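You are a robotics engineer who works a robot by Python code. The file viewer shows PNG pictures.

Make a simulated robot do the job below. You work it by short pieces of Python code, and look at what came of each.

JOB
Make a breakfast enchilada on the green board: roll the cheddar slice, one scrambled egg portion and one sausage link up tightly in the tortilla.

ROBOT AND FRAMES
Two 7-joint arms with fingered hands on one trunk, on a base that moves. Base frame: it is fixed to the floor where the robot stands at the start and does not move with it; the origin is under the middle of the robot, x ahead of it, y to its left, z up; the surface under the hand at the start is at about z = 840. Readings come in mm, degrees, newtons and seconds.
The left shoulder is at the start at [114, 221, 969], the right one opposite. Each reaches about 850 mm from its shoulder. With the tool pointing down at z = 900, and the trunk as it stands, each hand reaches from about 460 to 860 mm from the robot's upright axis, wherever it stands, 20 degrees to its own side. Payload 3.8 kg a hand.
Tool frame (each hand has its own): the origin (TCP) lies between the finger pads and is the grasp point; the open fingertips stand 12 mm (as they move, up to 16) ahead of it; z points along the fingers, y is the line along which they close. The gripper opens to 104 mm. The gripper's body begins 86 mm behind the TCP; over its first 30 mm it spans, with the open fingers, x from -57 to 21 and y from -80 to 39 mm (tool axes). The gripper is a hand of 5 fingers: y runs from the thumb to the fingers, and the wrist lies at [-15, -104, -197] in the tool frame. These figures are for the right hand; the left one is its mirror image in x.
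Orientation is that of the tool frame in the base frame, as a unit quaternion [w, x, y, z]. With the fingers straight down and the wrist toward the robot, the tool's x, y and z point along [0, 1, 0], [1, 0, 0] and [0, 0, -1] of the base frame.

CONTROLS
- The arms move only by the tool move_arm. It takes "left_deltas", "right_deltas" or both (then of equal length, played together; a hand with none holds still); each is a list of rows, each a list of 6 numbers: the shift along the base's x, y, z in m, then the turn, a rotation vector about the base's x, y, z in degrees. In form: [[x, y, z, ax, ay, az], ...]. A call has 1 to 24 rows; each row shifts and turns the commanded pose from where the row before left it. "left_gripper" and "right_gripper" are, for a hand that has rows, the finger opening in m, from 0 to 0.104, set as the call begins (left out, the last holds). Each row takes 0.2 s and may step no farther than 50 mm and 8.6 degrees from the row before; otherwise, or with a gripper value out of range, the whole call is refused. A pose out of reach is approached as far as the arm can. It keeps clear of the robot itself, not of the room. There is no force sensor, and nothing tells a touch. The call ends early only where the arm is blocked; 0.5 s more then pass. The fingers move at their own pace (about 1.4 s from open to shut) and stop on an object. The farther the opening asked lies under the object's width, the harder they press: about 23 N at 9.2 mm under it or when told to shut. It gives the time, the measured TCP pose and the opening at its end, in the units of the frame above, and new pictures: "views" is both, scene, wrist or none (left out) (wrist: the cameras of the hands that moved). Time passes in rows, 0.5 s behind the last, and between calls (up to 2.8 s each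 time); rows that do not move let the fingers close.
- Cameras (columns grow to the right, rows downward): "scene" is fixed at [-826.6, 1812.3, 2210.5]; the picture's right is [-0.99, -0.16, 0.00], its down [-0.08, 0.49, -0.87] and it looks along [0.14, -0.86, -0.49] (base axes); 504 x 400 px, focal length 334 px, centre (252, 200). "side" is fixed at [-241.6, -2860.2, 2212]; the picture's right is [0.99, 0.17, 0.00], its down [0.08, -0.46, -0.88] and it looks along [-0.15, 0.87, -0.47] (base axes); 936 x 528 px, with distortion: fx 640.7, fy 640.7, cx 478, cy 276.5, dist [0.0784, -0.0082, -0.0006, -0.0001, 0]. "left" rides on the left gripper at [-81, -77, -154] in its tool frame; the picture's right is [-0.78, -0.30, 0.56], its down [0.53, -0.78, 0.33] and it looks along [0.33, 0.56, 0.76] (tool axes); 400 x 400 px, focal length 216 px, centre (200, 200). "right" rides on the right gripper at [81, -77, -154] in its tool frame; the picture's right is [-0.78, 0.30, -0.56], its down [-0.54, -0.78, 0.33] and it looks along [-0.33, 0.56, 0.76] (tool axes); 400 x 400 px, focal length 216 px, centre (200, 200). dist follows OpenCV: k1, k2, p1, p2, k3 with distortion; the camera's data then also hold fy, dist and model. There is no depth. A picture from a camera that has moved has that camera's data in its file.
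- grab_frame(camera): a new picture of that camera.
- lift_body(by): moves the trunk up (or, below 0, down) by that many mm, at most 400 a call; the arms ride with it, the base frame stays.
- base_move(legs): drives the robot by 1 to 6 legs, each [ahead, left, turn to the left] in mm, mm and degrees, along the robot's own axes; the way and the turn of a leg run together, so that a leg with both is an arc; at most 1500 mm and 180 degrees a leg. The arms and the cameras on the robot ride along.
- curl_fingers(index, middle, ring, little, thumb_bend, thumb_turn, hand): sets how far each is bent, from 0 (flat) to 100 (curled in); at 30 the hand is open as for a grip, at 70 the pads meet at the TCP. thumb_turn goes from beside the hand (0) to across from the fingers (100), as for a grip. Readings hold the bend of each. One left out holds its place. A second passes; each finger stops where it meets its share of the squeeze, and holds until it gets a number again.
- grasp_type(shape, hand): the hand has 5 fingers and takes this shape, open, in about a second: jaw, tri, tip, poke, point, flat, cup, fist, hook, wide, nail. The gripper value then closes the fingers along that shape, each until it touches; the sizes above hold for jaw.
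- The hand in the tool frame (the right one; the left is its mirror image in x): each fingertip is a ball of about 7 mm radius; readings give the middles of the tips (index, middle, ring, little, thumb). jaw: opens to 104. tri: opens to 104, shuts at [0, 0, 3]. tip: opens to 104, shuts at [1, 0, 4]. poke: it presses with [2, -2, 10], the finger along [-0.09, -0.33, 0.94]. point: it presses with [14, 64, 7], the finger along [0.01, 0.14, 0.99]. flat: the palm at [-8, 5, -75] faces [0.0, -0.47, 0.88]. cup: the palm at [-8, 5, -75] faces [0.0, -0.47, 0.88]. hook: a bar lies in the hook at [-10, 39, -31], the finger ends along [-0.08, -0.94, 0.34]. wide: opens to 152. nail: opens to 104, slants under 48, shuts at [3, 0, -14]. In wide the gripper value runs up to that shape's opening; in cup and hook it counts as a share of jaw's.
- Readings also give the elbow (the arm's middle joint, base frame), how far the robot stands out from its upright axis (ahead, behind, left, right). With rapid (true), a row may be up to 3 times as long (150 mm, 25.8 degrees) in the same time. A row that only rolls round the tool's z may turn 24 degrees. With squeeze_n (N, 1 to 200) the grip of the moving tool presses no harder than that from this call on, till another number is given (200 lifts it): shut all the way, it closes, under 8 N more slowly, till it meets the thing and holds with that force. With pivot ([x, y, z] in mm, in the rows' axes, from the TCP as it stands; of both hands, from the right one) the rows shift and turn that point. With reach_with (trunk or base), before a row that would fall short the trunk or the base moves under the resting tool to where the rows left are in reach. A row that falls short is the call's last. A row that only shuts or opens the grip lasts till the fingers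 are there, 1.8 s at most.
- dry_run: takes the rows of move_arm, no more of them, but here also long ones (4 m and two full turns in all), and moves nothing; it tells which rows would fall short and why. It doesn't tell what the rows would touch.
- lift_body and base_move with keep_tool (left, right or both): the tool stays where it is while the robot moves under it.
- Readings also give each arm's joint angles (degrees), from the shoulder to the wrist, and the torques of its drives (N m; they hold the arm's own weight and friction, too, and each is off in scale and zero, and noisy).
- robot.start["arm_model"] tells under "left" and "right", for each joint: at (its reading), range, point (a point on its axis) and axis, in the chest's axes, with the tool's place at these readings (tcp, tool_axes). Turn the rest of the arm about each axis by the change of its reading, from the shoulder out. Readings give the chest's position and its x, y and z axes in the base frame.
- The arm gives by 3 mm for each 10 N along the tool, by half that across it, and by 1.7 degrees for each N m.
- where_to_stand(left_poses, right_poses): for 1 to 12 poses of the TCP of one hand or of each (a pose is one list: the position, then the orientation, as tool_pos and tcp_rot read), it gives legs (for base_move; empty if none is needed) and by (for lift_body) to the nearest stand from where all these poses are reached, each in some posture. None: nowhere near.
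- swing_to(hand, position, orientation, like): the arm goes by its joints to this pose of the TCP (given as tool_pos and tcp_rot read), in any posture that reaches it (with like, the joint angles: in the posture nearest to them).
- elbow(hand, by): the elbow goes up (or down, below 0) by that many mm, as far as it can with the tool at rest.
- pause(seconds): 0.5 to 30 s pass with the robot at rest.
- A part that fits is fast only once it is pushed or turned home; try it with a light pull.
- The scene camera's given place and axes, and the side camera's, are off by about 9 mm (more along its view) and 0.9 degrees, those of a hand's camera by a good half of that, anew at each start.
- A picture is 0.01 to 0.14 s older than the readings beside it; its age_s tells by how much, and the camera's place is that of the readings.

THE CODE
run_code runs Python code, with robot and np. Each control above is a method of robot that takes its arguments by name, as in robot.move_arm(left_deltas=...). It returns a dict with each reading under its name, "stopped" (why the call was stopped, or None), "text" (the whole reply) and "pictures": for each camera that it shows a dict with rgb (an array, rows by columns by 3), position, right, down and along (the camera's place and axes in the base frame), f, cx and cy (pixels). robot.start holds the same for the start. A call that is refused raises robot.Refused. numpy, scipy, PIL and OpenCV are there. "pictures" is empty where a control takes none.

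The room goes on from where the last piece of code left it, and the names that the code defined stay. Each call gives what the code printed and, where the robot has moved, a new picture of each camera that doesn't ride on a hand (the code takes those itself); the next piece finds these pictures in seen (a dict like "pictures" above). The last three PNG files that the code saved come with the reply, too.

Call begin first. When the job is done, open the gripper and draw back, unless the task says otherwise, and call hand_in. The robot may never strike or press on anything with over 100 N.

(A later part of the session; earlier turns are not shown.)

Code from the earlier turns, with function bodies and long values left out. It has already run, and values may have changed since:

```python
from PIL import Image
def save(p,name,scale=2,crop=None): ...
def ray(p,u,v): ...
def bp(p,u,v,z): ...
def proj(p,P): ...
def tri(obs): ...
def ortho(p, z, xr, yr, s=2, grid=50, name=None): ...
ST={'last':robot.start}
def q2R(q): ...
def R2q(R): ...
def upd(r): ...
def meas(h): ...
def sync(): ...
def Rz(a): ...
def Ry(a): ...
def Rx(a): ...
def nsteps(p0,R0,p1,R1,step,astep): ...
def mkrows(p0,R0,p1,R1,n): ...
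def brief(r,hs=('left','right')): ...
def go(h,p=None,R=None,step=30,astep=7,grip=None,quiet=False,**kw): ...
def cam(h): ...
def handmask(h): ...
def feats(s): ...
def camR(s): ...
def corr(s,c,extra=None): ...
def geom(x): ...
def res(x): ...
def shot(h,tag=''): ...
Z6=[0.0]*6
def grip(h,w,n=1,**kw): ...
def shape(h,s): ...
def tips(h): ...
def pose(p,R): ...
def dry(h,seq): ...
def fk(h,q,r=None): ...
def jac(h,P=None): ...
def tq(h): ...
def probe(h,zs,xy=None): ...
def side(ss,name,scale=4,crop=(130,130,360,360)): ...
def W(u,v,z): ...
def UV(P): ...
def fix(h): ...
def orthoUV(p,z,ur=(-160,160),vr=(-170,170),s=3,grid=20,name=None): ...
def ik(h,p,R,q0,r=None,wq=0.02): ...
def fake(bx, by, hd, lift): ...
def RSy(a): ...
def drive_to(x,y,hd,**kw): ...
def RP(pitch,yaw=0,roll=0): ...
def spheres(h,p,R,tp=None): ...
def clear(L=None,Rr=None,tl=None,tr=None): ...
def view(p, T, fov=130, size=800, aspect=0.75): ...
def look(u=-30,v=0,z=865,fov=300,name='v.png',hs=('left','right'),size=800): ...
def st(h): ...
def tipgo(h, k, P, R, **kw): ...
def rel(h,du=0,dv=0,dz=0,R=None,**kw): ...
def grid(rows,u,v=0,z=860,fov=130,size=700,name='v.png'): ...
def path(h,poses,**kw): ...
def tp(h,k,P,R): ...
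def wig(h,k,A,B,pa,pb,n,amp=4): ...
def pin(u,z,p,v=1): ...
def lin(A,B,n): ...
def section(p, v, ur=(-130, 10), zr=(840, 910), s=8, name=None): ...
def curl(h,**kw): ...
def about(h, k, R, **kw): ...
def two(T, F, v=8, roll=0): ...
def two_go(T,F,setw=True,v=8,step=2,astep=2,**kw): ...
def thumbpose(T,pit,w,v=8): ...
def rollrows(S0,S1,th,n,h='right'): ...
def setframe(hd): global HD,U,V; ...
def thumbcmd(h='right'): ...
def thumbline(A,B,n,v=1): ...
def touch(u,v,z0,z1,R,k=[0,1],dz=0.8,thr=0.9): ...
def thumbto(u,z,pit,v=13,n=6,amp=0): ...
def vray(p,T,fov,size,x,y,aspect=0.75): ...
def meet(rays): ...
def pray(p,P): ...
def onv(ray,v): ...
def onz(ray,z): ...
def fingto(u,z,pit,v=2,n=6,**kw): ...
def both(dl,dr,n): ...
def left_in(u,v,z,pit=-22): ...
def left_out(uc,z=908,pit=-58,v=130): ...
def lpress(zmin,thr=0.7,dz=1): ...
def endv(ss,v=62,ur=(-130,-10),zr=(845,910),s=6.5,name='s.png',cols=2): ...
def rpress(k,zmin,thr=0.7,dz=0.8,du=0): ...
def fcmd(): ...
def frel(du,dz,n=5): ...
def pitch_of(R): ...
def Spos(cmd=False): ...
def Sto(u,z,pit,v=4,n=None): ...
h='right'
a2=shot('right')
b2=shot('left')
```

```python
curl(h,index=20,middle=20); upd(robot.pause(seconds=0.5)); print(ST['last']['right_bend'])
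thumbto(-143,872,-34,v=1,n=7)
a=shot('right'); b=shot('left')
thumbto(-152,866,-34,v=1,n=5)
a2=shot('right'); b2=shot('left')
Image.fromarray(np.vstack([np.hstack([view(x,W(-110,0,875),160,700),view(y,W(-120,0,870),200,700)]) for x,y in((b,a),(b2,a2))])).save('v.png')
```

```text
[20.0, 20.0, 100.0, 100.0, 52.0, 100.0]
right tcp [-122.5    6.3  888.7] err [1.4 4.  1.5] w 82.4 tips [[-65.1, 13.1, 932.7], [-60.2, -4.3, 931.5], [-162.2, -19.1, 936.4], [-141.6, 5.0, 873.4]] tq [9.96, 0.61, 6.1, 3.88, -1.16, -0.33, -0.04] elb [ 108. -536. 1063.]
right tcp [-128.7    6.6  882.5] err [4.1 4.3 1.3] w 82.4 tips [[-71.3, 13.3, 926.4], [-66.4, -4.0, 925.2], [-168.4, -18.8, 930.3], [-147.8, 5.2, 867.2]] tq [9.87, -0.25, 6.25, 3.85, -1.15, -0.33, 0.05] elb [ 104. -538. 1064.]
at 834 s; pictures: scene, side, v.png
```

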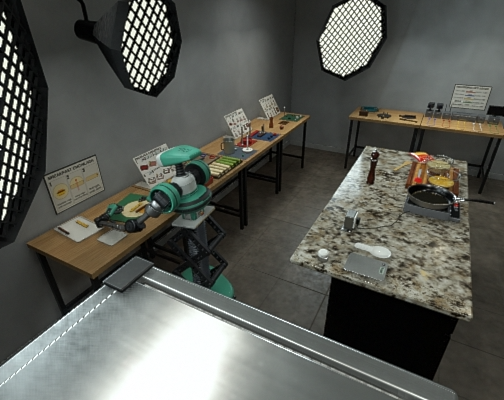

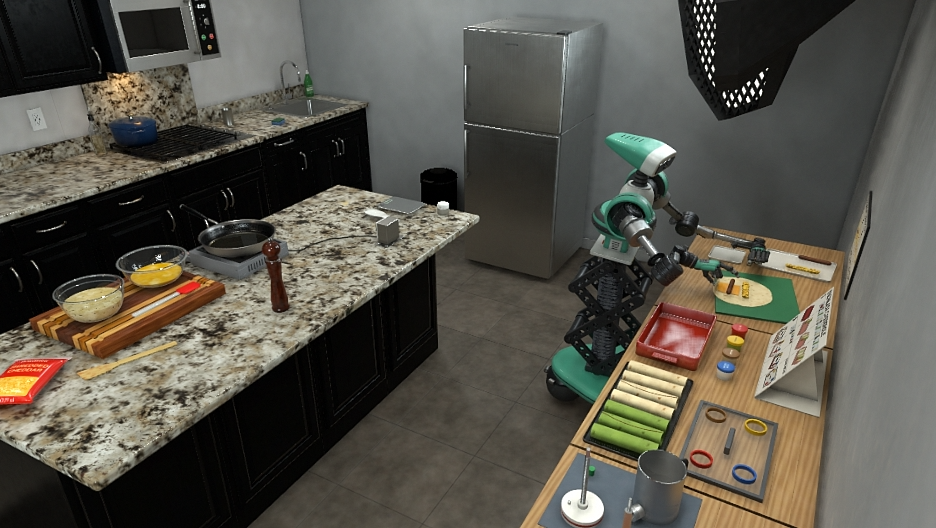

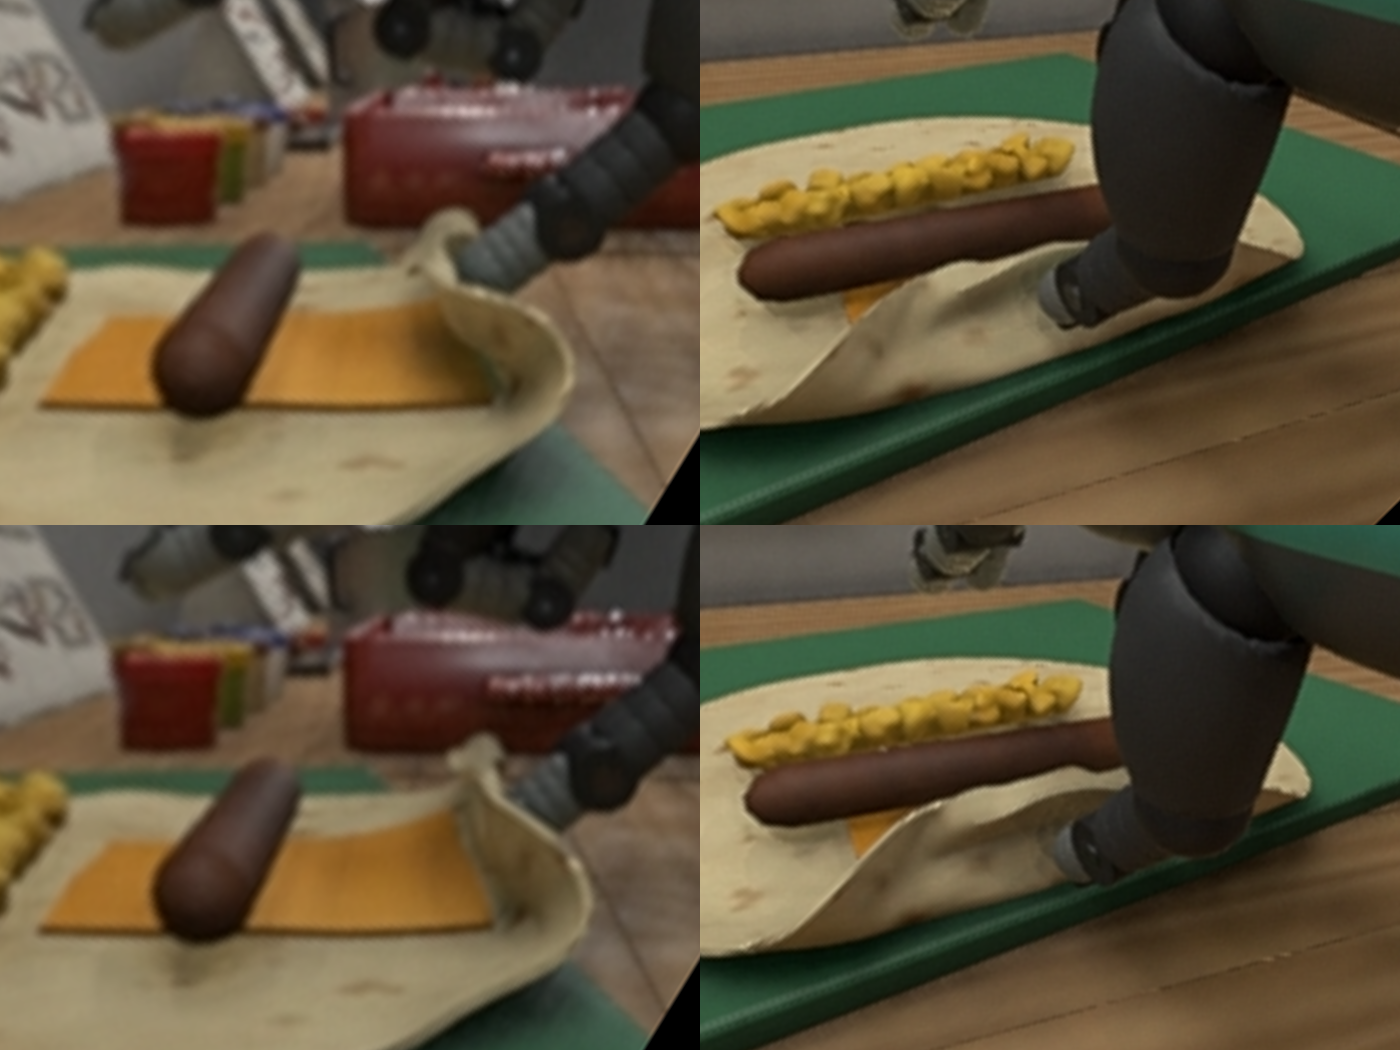

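```python
thumbto(-142,863.5,-34,v=0,n=5)
thumbto(-134,864,-34,v=0,n=4)
a=shot('right'); b=shot('left')
thumbto(-124,865,-34,v=0,n=5)
a2=shot('right'); b2=shot('left')
Image.fromarray(np.vstack([np.hstack([view(x,W(-95,0,880),160,700),view(y,W(-105,0,875),200,700)]) for x,y in((b,a),(b2,a2))])).save('v.png')
```

```text
right tcp [-118.4    5.4  880.6] err [4.4 4.1 1.9] w 82.9 tips [[-60.8, 12.2, 924.3], [-56.0, -5.2, 923.2], [-158.0, -20.0, 928.5], [-137.6, 4.0, 865.4]] tq [10.39, 1.19, 6.76, 3.26, -1.06, -0.2, -0.01] elb [ 111. -536. 1065.]
right tcp [-112.2    6.   880.3] err [2.6 4.7 1.1] w 83.0 tips [[-54.7, 12.8, 924.1], [-49.9, -4.6, 923.0], [-151.8, -19.3, 928.1], [-131.3, 4.6, 865.0]] tq [10.14, -0.07, 6.39, 3.14, -1.11, -0.28, -0.02] elb [ 110. -535. 1064.]
right tcp [-101.     4.9  881.8] err [3.8 3.6 1.6] w 83.0 tips [[-43.5, 11.7, 925.6], [-38.7, -5.6, 924.5], [-140.6, -20.4, 929.6], [-120.1, 3.5, 866.5]] tq [10.89, 0.29, 6.73, 3.02, -1.02, -0.21, 0.0] elb [ 112. -535. 1067.]
at 838 s; pictures: scene, side, v.png
```

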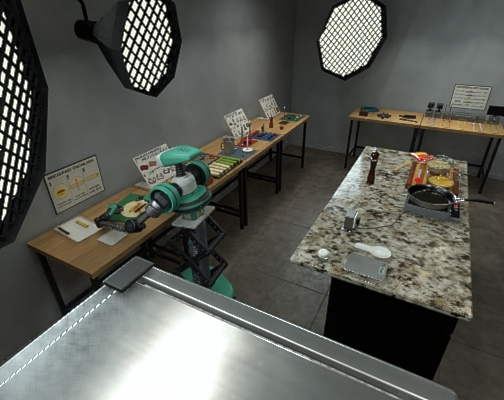

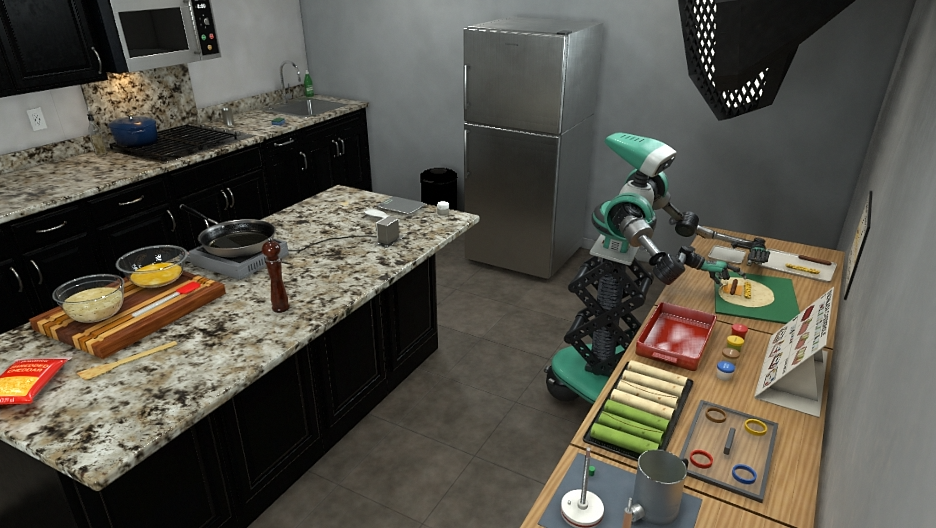

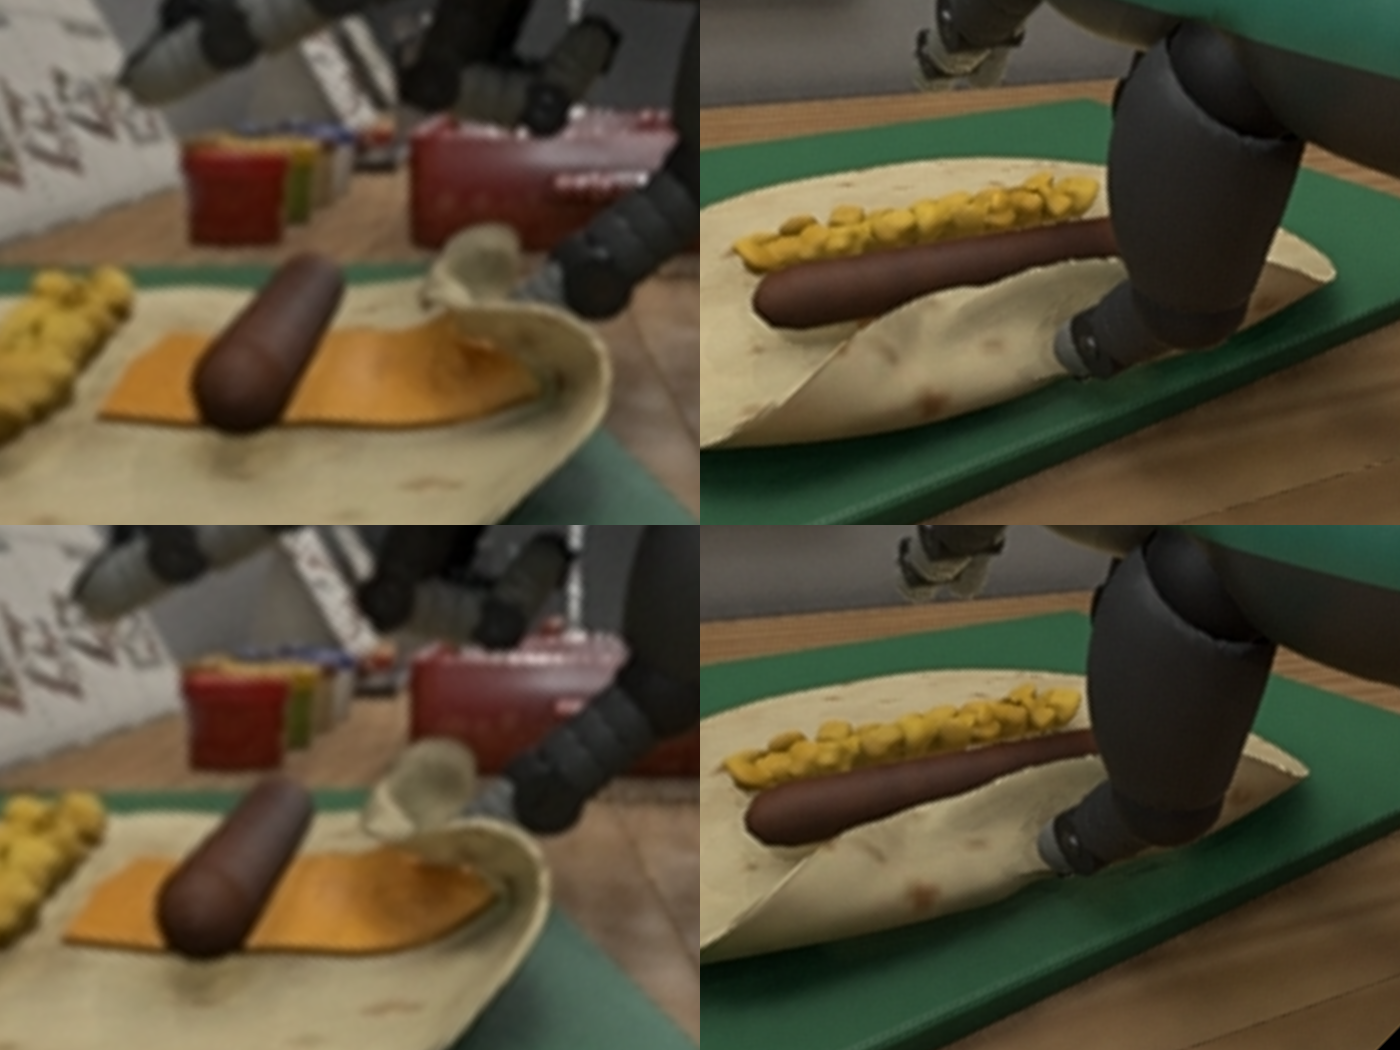

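```python
thumbto(-123,872,-34,v=0,n=4)
a=shot('right'); b=shot('left')
thumbto(-117,879,-34,v=0,n=5)
a2=shot('right'); b2=shot('left')
Image.fromarray(np.vstack([np.hstack([view(x,W(-90,0,880),160,700),view(y,W(-100,0,875),200,700)]) for x,y in((b,a),(b2,a2))])).save('v.png')
```

```text
right tcp [-100.5    3.7  890.3] err [3.3 2.4 3.1] w 82.9 tips [[-43.1, 10.5, 934.1], [-38.2, -6.9, 933.0], [-140.2, -21.6, 938.1], [-119.7, 2.3, 875.0]] tq [10.89, 0.88, 6.69, 3.25, -1.06, -0.17, 0.01] elb [ 109. -536. 1069.]
right tcp [-94.7   5.  896.4] err [3.1 3.7 2.2] w 82.9 tips [[-37.1, 11.8, 940.1], [-32.3, -5.6, 939.0], [-134.3, -20.3, 944.3], [-113.8, 3.6, 881.2]] tq [11.33, 0.81, 6.8, 3.53, -1.14, -0.29, -0.01] elb [ 113. -537. 1070.]
at 841 s; pictures: scene, side, v.png
```

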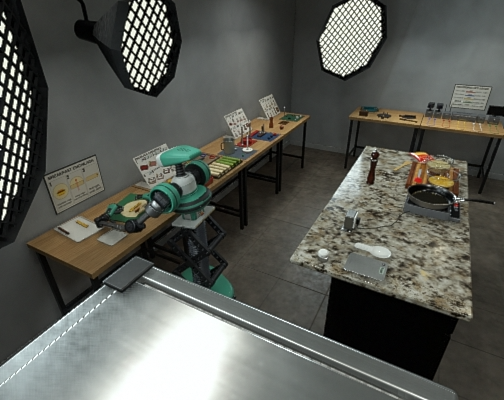

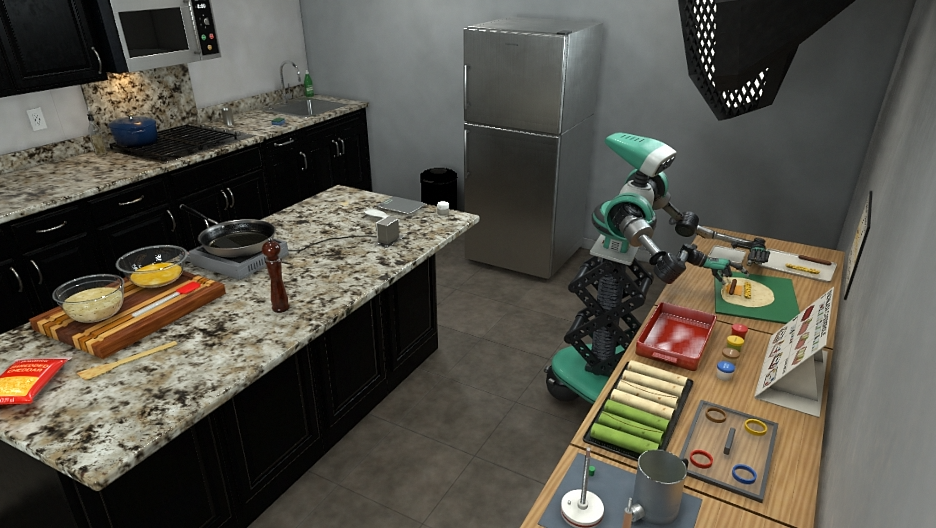

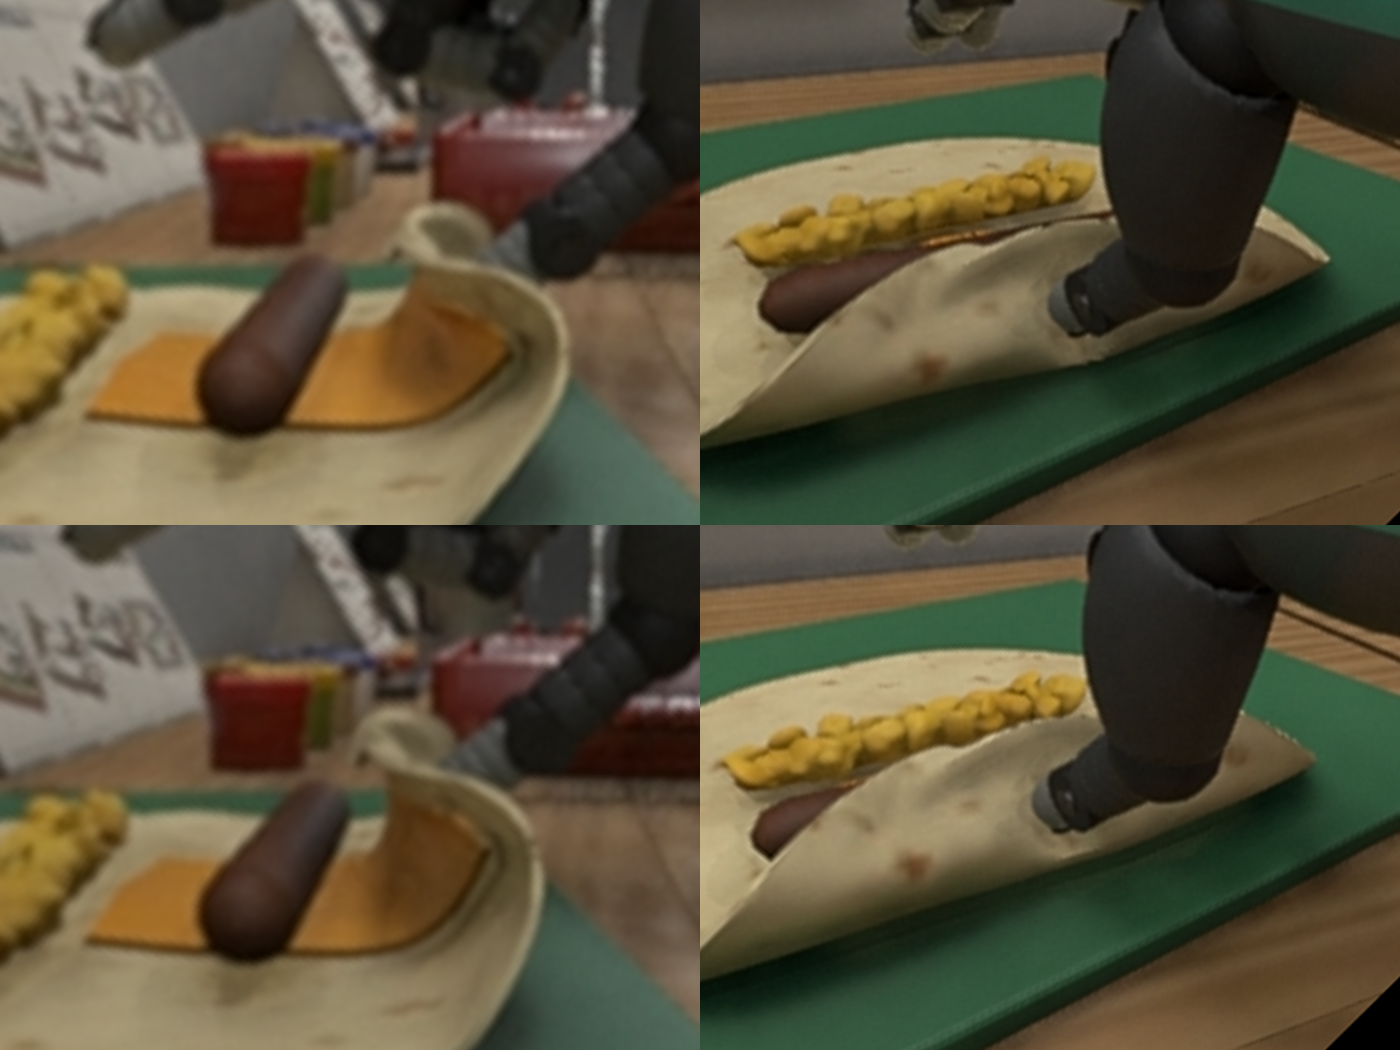

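```python
thumbto(-107,880,-34,v=0,n=5)
a=shot('right'); b=shot('left')
thumbto(-97,882,-34,v=0,n=5)
a2=shot('right'); b2=shot('left')
Image.fromarray(np.vstack([np.hstack([view(x,W(-80,0,880),160,700),view(y,W(-85,0,875),200,700)]) for x,y in((b,a),(b2,a2))])).save('v.png')
```

```text
right tcp [-85.1   5.  898.1] err [2.7 3.7 2.9] w 82.9 tips [[-27.6, 11.6, 941.9], [-22.8, -5.8, 940.8], [-124.8, -20.3, 945.9], [-104.2, 3.6, 882.8]] tq [11.52, 0.2, 6.7, 3.17, -1.1, -0.13, 0.0] elb [ 115. -538. 1071.]
right tcp [-74.6   4.4 899.6] err [3.2 3.1 2.4] w 82.9 tips [[-17.1, 11.1, 943.4], [-12.3, -6.3, 942.3], [-114.3, -20.8, 947.4], [-93.8, 3.1, 884.3]] tq [11.1, -0.11, 7.33, 2.86, -1.14, -0.16, 0.02] elb [ 118. -537. 1080.]
at 844 s; pictures: scene, side, v.png
```

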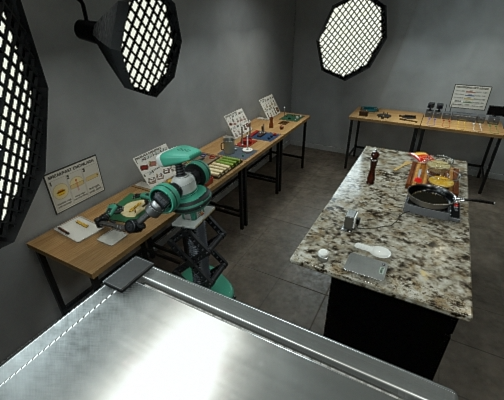

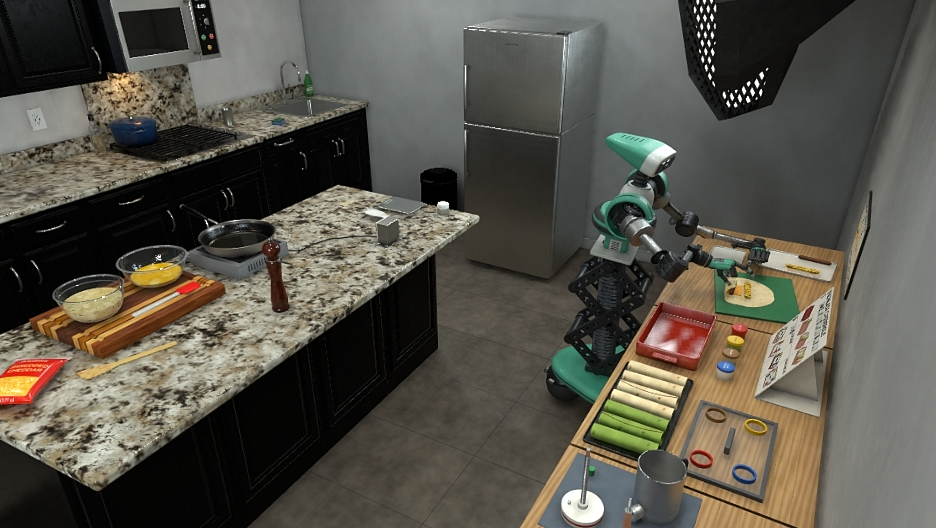

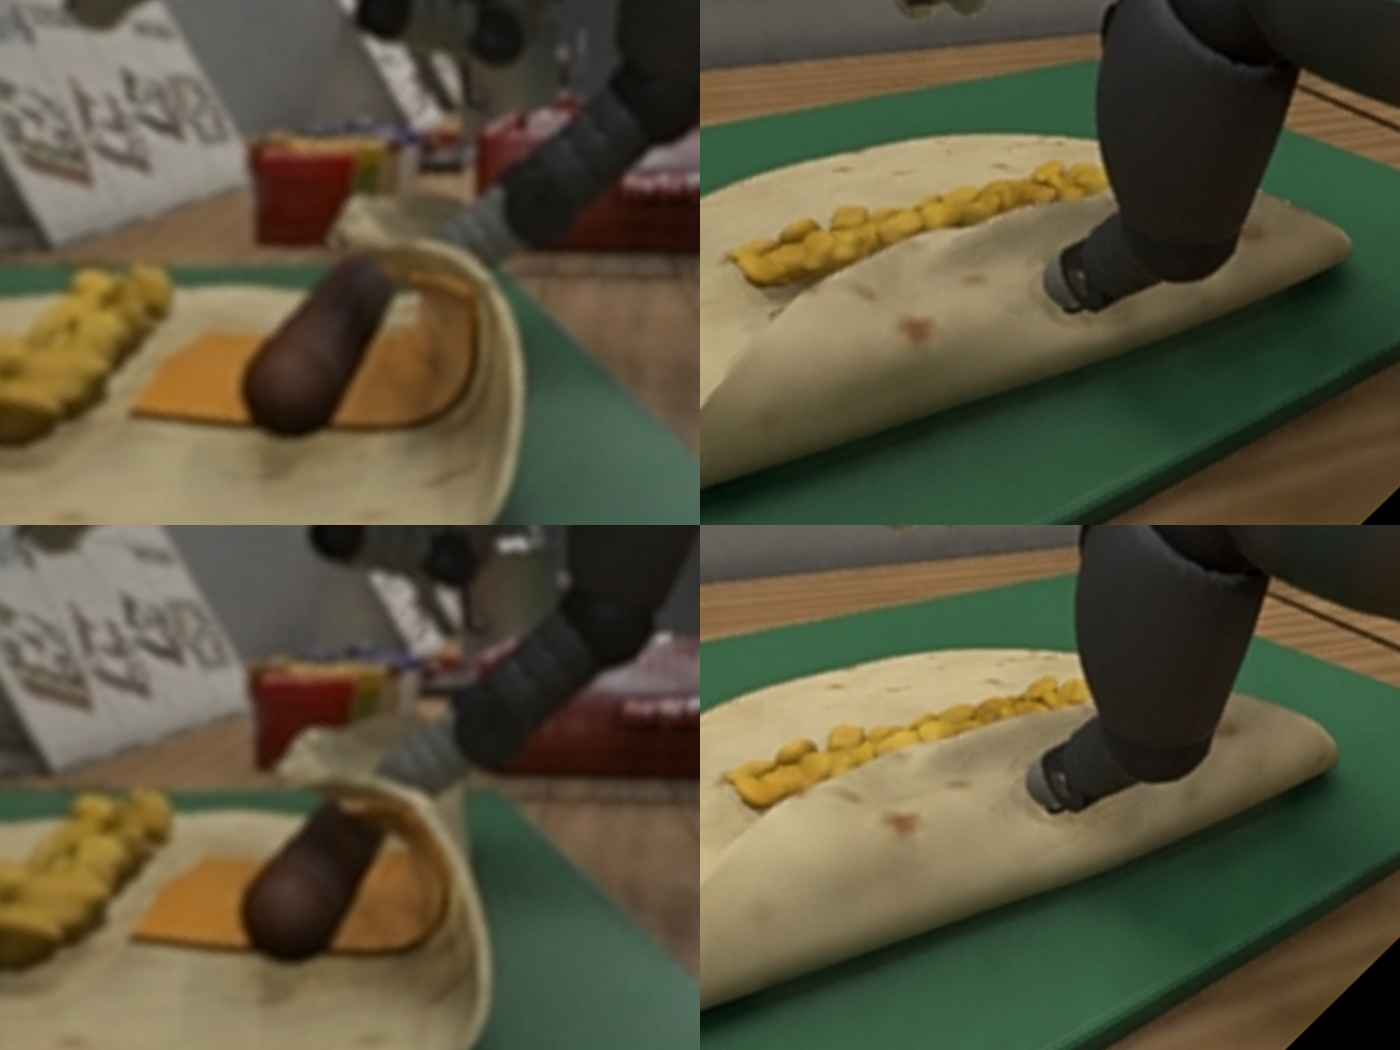

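```python
print(ST['last']['right_joint angles'],ST['last']['left_joint angles'],ST['last']['chest position'],ST['last']['chest axes'])
dry(h,[(W(-60,4,880),RP(-20)),(W(-20,4,900),RP(10)),(W(0,4,895),RP(35)),(W(15,4,890),RP(47))]);
```

```text
[72.5, 41.5, -99.8, 124.0, -11.8, -81.4, 98.0] [46.1, 18.0, -20.1, 49.0, 122.0, -85.8, -95.4] [-40.6, -94.8, 1180.3] [[0.9678, -0.2266, -0.1095], [0.2279, 0.9737, 0.0], [0.1066, -0.025, 0.994]]
right hand would fall short: row 4 (row 4: the arm is stretched; short by 7.0 mm and 5.0 degrees; the last pose is in reach with the trunk moved by -100.0 mm; with reach_with the robot looks for a place from which the rows are in reach)
right fingertips at the last pose, as now bent (base frame): [[574.0, -275.0, 842.0], [571.0, -292.0, 836.0], [557.0, -305.0, 939.0], [559.0, -316.0, 943.0], [503.0, -269.0, 909.0]]
at 844 s; pictures: scene, side
```

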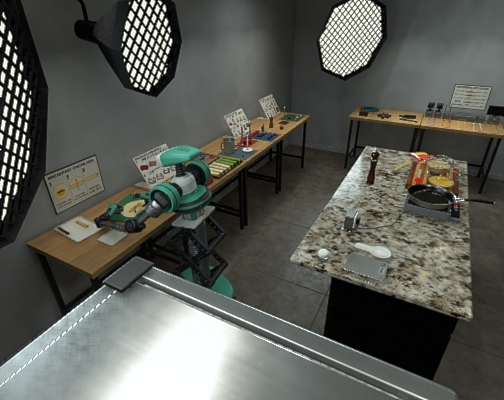

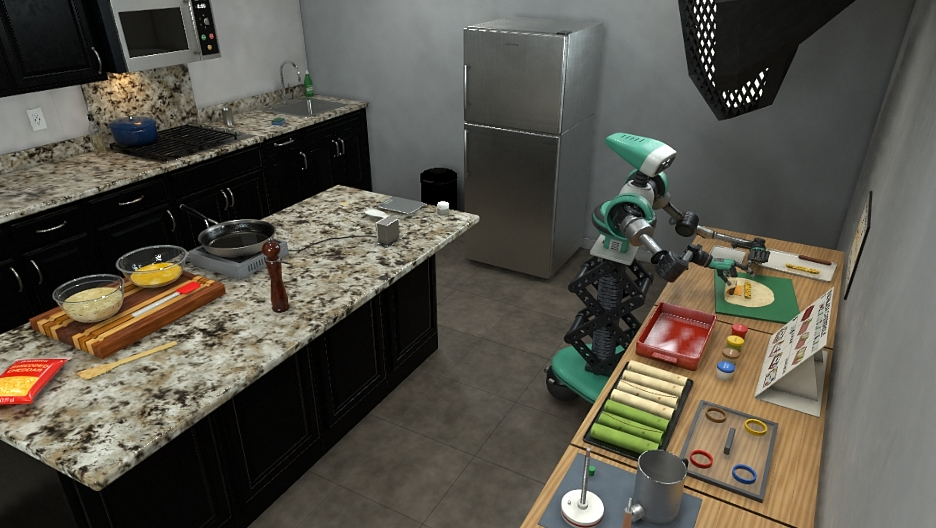

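```python
r=upd(robot.lift_body(by=-45,keep_tool='both')); print(r['stopped'],r['chest position'])
fix('left'); fix('right'); st(h); st('left'); print(ST['last']['right_joint angles'],ST['last']['left_joint angles'])
a=shot('right'); b=shot('left')
thumbto(-86,886,-34,v=3,n=4)
thumbto(-78,887.5,-34,v=3,n=4)
a2=shot('right'); b2=shot('left')
Image.fromarray(np.vstack([np.hstack([view(x,W(-75,0,880),160,700),view(y,W(-75,0,875),200,700)]) for x,y in((b,a),(b2,a2))])).save('v.png')
```

```text
None [-27.7, -98.0, 1136.9]
right tcp [-73.2   4.4 899.4] err [0. 0. 0.] w 82.9 tips [[-15.7, 11.1, 943.3], [-10.9, -6.3, 942.2], [-113.0, -20.7, 947.2], [-92.3, 3.1, 884.1]] tq [11.06, -0.14, 6.74, 2.16, -1.18, -0.07, 0.04] elb [ 130. -545. 1044.]
left tcp [ -5.5 131.2 911.1] err [0. 0. 0.] w 0.2 tips [[-10.2, 184.4, 936.5], [3.5, 184.4, 935.6], [20.1, 188.3, 936.4], [-24.7, 138.6, 937.3]] tq [14.04, 1.28, 3.61, 4.88, 1.17, -0.14, 0.08] elb [264. 165. 925.]
[77.8, 43.4, -95.4, 131.1, -6.4, -85.7, 93.4] [45.1, 22.4, -19.4, 64.2, 123.7, -81.1, -86.2]
right tcp [-68.9   3.9 901.1] err [-2.1 -0.4 -0.1] w 82.9 tips [[-11.4, 10.6, 944.9], [-6.6, -6.7, 943.8], [-108.6, -21.3, 948.9], [-88.0, 2.6, 885.8]] tq [11.63, 0.71, 7.31, 2.45, -1.09, -0.06, -0.04] elb [ 131. -544. 1045.]
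right tcp [-60.7   4.8 902.5] err [-1.9  0.5 -0.2] w 82.2 tips [[-3.2, 11.7, 946.2], [1.7, -5.7, 945.1], [-100.3, -20.4, 950.4], [-78.7, 2.6, 888.1]] tq [10.93, -0.25, 6.65, 2.11, -0.88, -0.1, -0.01] elb [ 132. -548. 1046.]
at 849 s; pictures: scene, side, v.png
```

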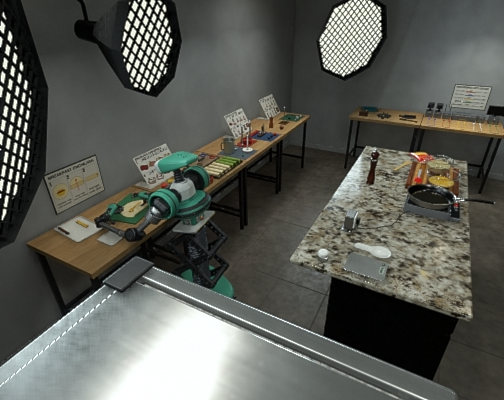

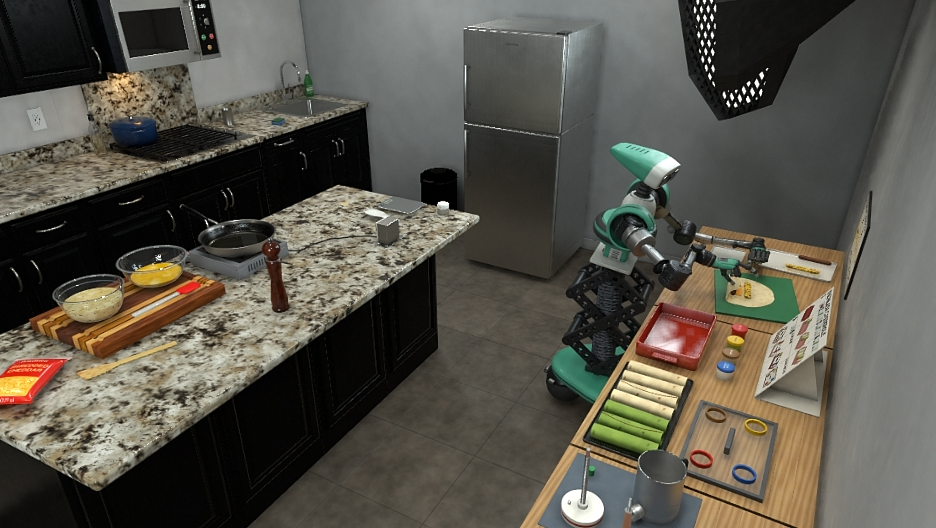

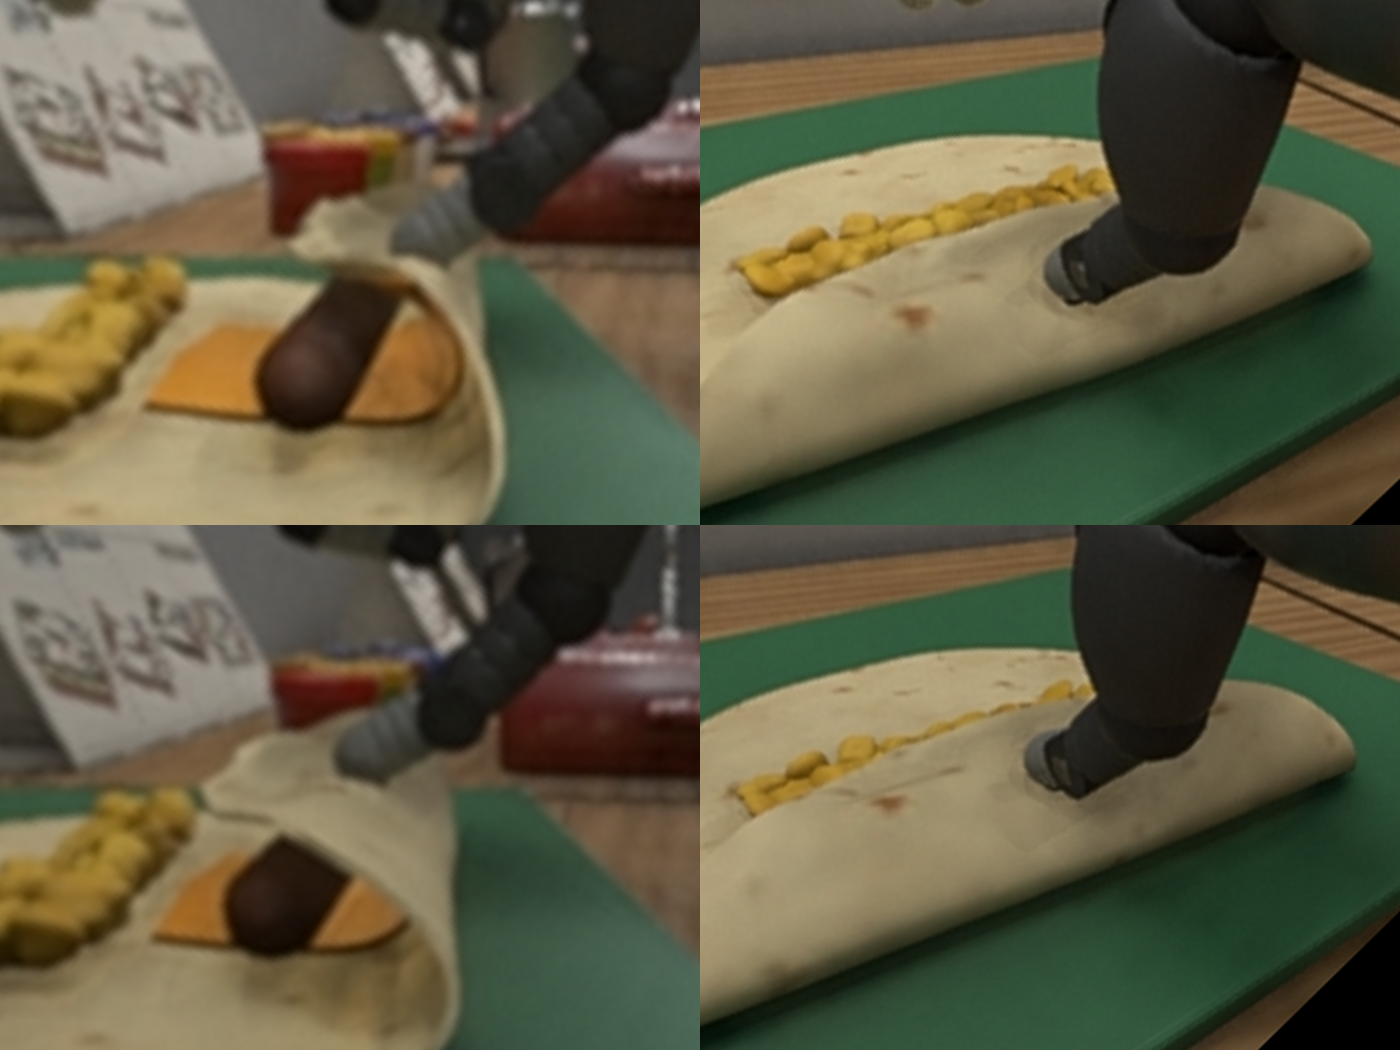

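```python
thumbto(-88,886,-34,v=3,n=4)
thumbto(-102,883,-34,v=3,n=5)
curl(h,index=41,middle=41); upd(robot.pause(seconds=0.5)); print(ST['last']['right_bend'])
a=shot('right'); b=shot('left')
thumbto(-114,881,-15,v=3,n=8)
a2=shot('right'); b2=shot('left')
Image.fromarray(np.vstack([np.hstack([view(x,W(-75,0,880),160,700),view(y,W(-75,0,875),200,700)]) for x,y in((b,a),(b2,a2))])).save('v.png')
```

```text
right tcp [-71.1   5.5 900.1] err [-1.1  0.4 -0.3] w 82.6 tips [[-13.6, 12.4, 943.9], [-8.7, -5.0, 942.8], [-110.7, -19.7, 947.9], [-89.9, 4.6, 884.1]] tq [10.99, -0.33, 7.01, 2.34, -1.16, -0.15, 0.05] elb [ 131. -543. 1042.]
right tcp [-83.1   3.6 898.2] err [ 0.  -0.2 -0.8] w 82.6 tips [[-25.6, 10.2, 942.0], [-20.8, -7.2, 940.9], [-122.8, -21.6, 946.0], [-102.0, 2.8, 882.2]] tq [10.71, 0.11, 6.86, 2.42, -1.18, -0.16, 0.0] elb [ 129. -546. 1037.]
[41.0, 41.0, 100.0, 100.0, 54.0, 100.0]
right tcp [-92.    3.7 889.3] err [-1.1 -0.1 -0.7] w 55.3 tips [[-47.6, 9.6, 897.8], [-47.3, -6.2, 897.2], [-113.7, -21.6, 947.5], [-115.1, 2.8, 880.4]] tq [11.07, 0.0, 7.03, 1.74, -0.97, 0.09, 0.05] elb [ 136. -549. 1052.]
at 856 s; pictures: scene, side, v.png
```

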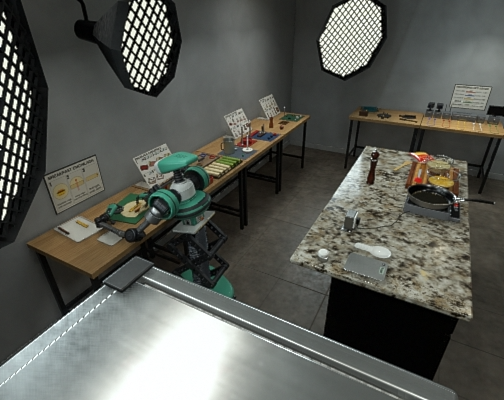

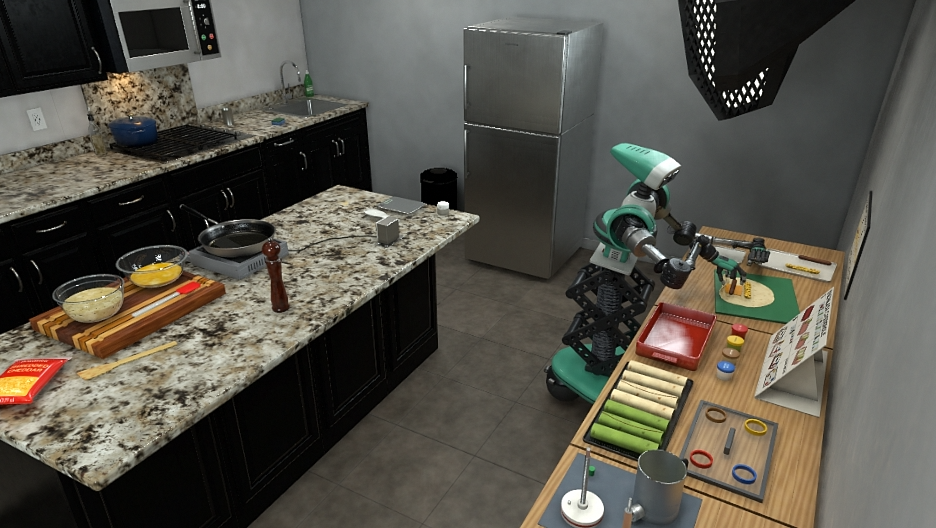

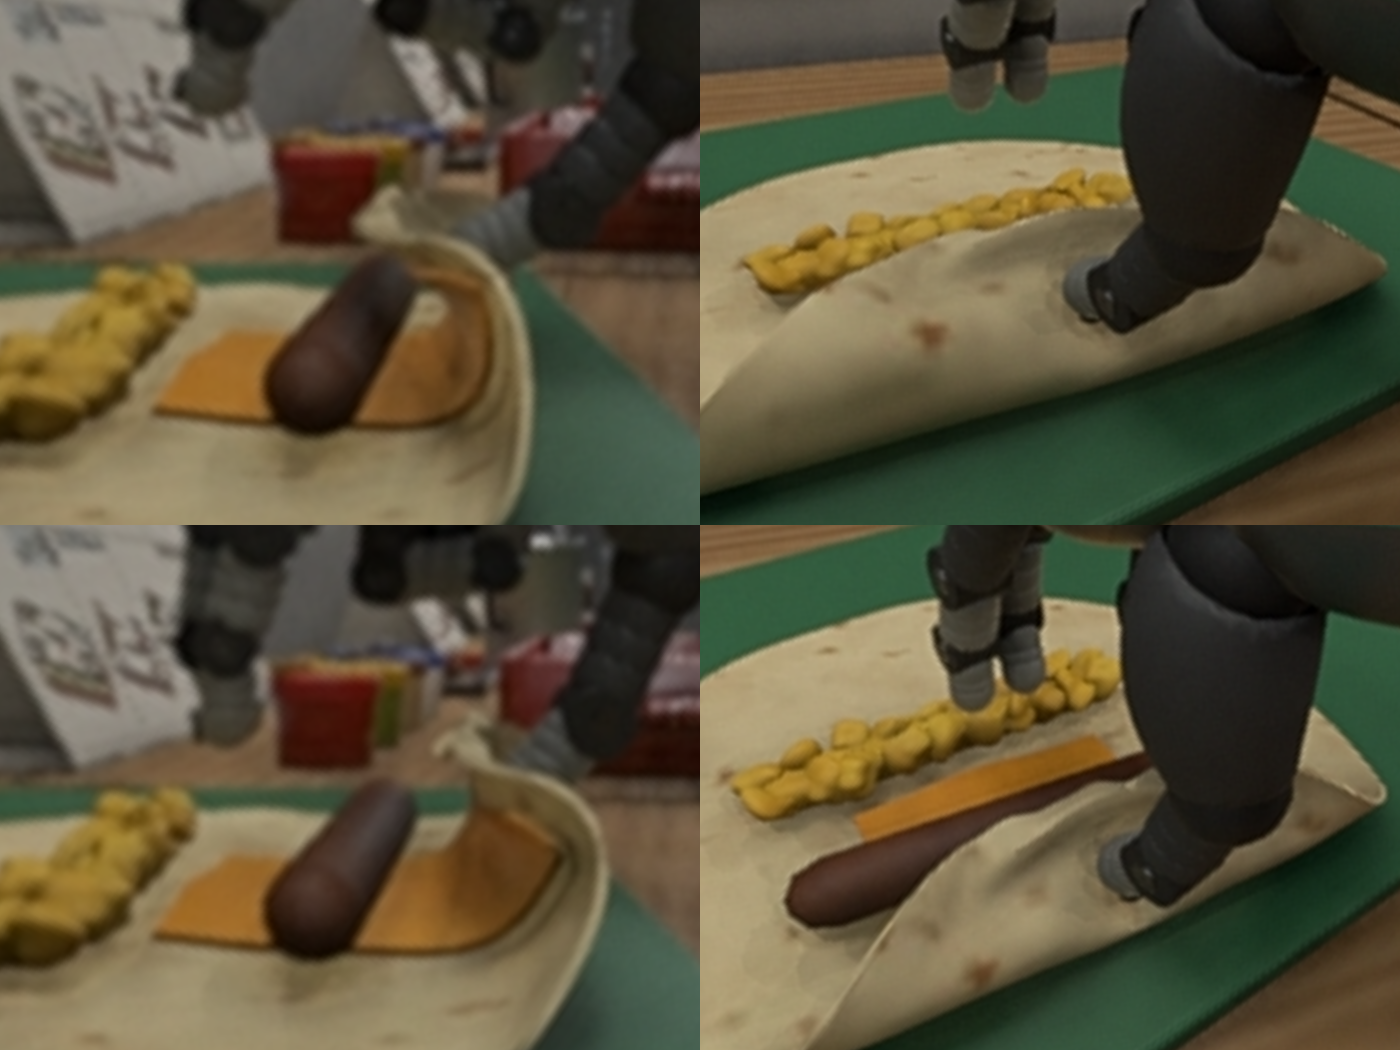

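```python
curl(h,index=47,middle=47); upd(robot.pause(seconds=0.5))
thumbto(-113,880,11,v=4,n=10)
a=shot('right'); b=shot('left')
for k in (53,58,63):
    curl(h,index=k,middle=k); st(h)
a2=shot('right'); b2=shot('left')
Image.fromarray(np.vstack([np.hstack([view(x,W(-80,0,875),160,700),view(y,W(-85,10,875),200,700)]) for x,y in((b,a),(b2,a2))])).save('v.png')
```

```text
right tcp [-87.4   5.4 878.8] err [0.9 0.6 0.8] w 47.1 tips [[-51.7, 12.0, 868.1], [-52.2, -4.8, 867.5], [-81.4, -20.3, 940.5], [-112.1, 4.5, 880.9]] tq [13.5, 0.69, 7.96, 1.37, -0.48, 0.24, -0.01] elb [ 160. -529. 1065.]
right tcp [-87.4   5.2 878.8] err [0.9 0.4 0.8] w 39.5 tips [[-60.2, 11.6, 869.5], [-60.3, -5.5, 869.1], [-81.4, -20.4, 940.5], [-112.1, 4.3, 880.9]] tq [13.69, -0.1, 7.96, 1.69, -0.49, 0.12, -0.02] elb [ 160. -529. 1065.]
right tcp [-87.5   5.3 878.8] err [0.8 0.5 0.8] w 36.4 tips [[-62.9, 10.8, 870.3], [-64.8, -5.5, 870.1], [-81.5, -20.4, 940.5], [-112.2, 4.4, 880.9]] tq [13.56, 0.2, 8.08, 1.59, -0.51, 0.14, 0.01] elb [ 160. -529. 1065.]
right tcp [-87.5   5.3 878.8] err [0.8 0.5 0.8] w 26.7 tips [[-72.3, 11.9, 872.3], [-72.2, -6.2, 871.5], [-81.5, -20.4, 940.5], [-112.2, 4.4, 880.9]] tq [13.61, 0.19, 7.86, 1.5, -0.49, 0.17, -0.02] elb [ 160. -529. 1065.]
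at 863 s; pictures: scene, side, v.png
```

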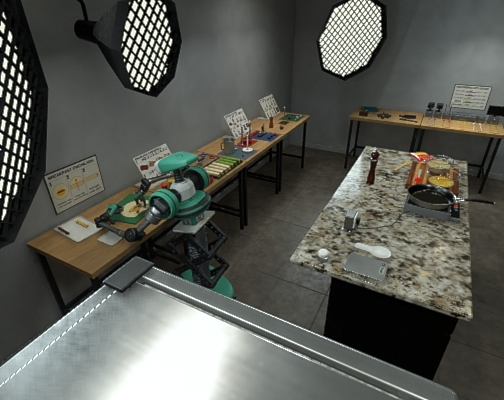

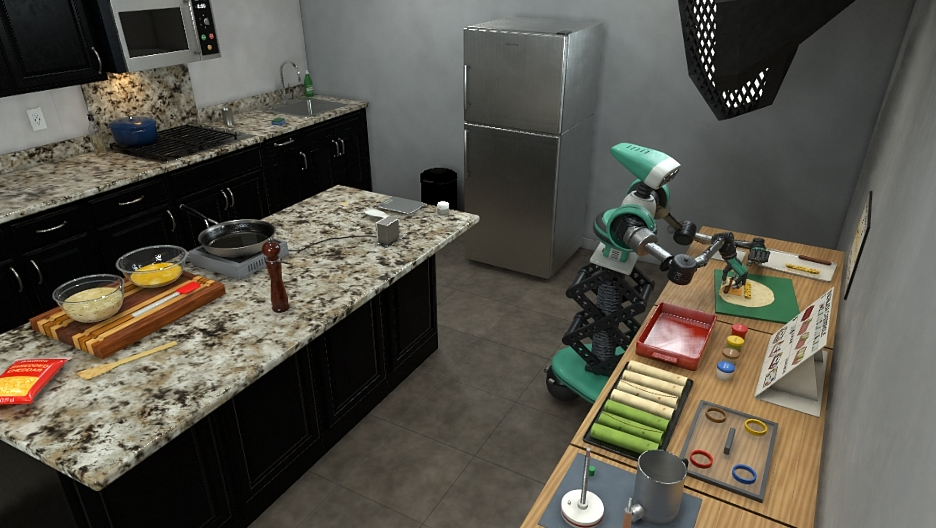

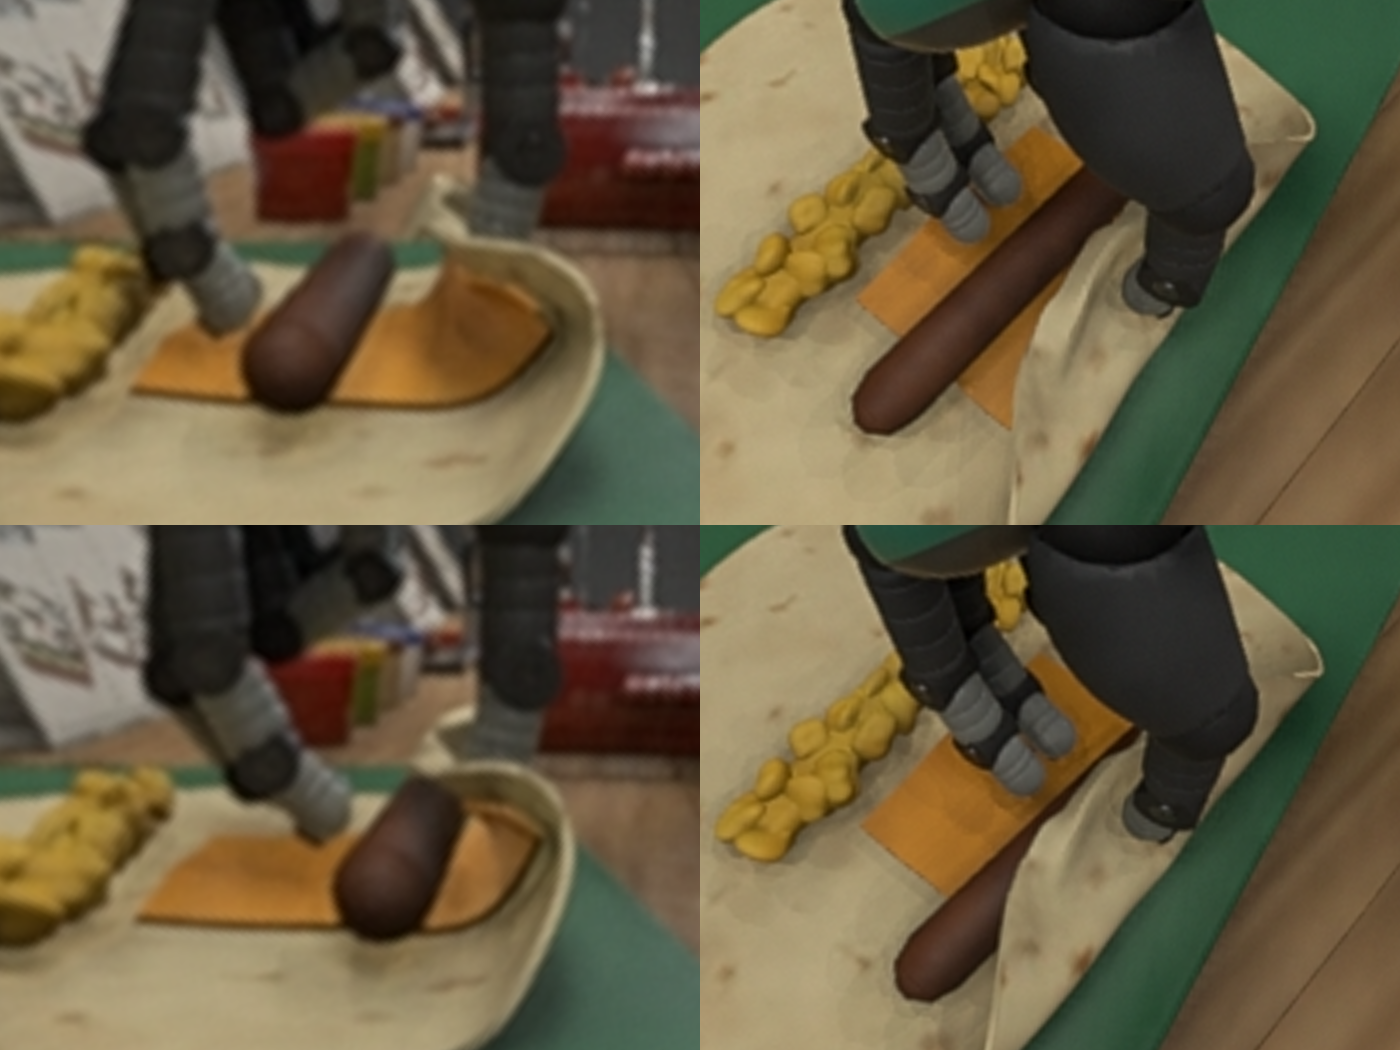

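```python
curl(h,index=45,middle=45); st(h)
thumbto(-111,880,0,v=4,n=5)
a2=shot('right'); b2=shot('left')
orthoUV(a2,867,ur=(-150,20),vr=(-130,140),s=4,grid=10,name='o.png');
endv([b2],v=70,ur=(-140,-10),zr=(845,910),s=8,cols=1)
```

```text
right tcp [-87.4   5.3 878.8] err [0.9 0.5 0.8] w 49.7 tips [[-50.5, 11.9, 868.1], [-50.0, -5.2, 867.0], [-81.5, -20.3, 940.5], [-112.1, 4.4, 880.9]] tq [13.53, -0.01, 8.11, 1.37, -0.54, 0.12, 0.01] elb [ 160. -529. 1065.]
right tcp [-86.2   4.8 882.3] err [ 0.2  0.  -0.4] w 49.9 tips [[-47.9, 11.3, 878.8], [-47.3, -5.7, 877.9], [-92.2, -20.6, 944.1], [-110.8, 4.0, 879.6]] tq [13.21, 0.37, 7.83, 1.39, -0.64, 0.11, -0.02] elb [ 148. -538. 1062.]
at 866 s; pictures: scene, side, o.png, s.png
```

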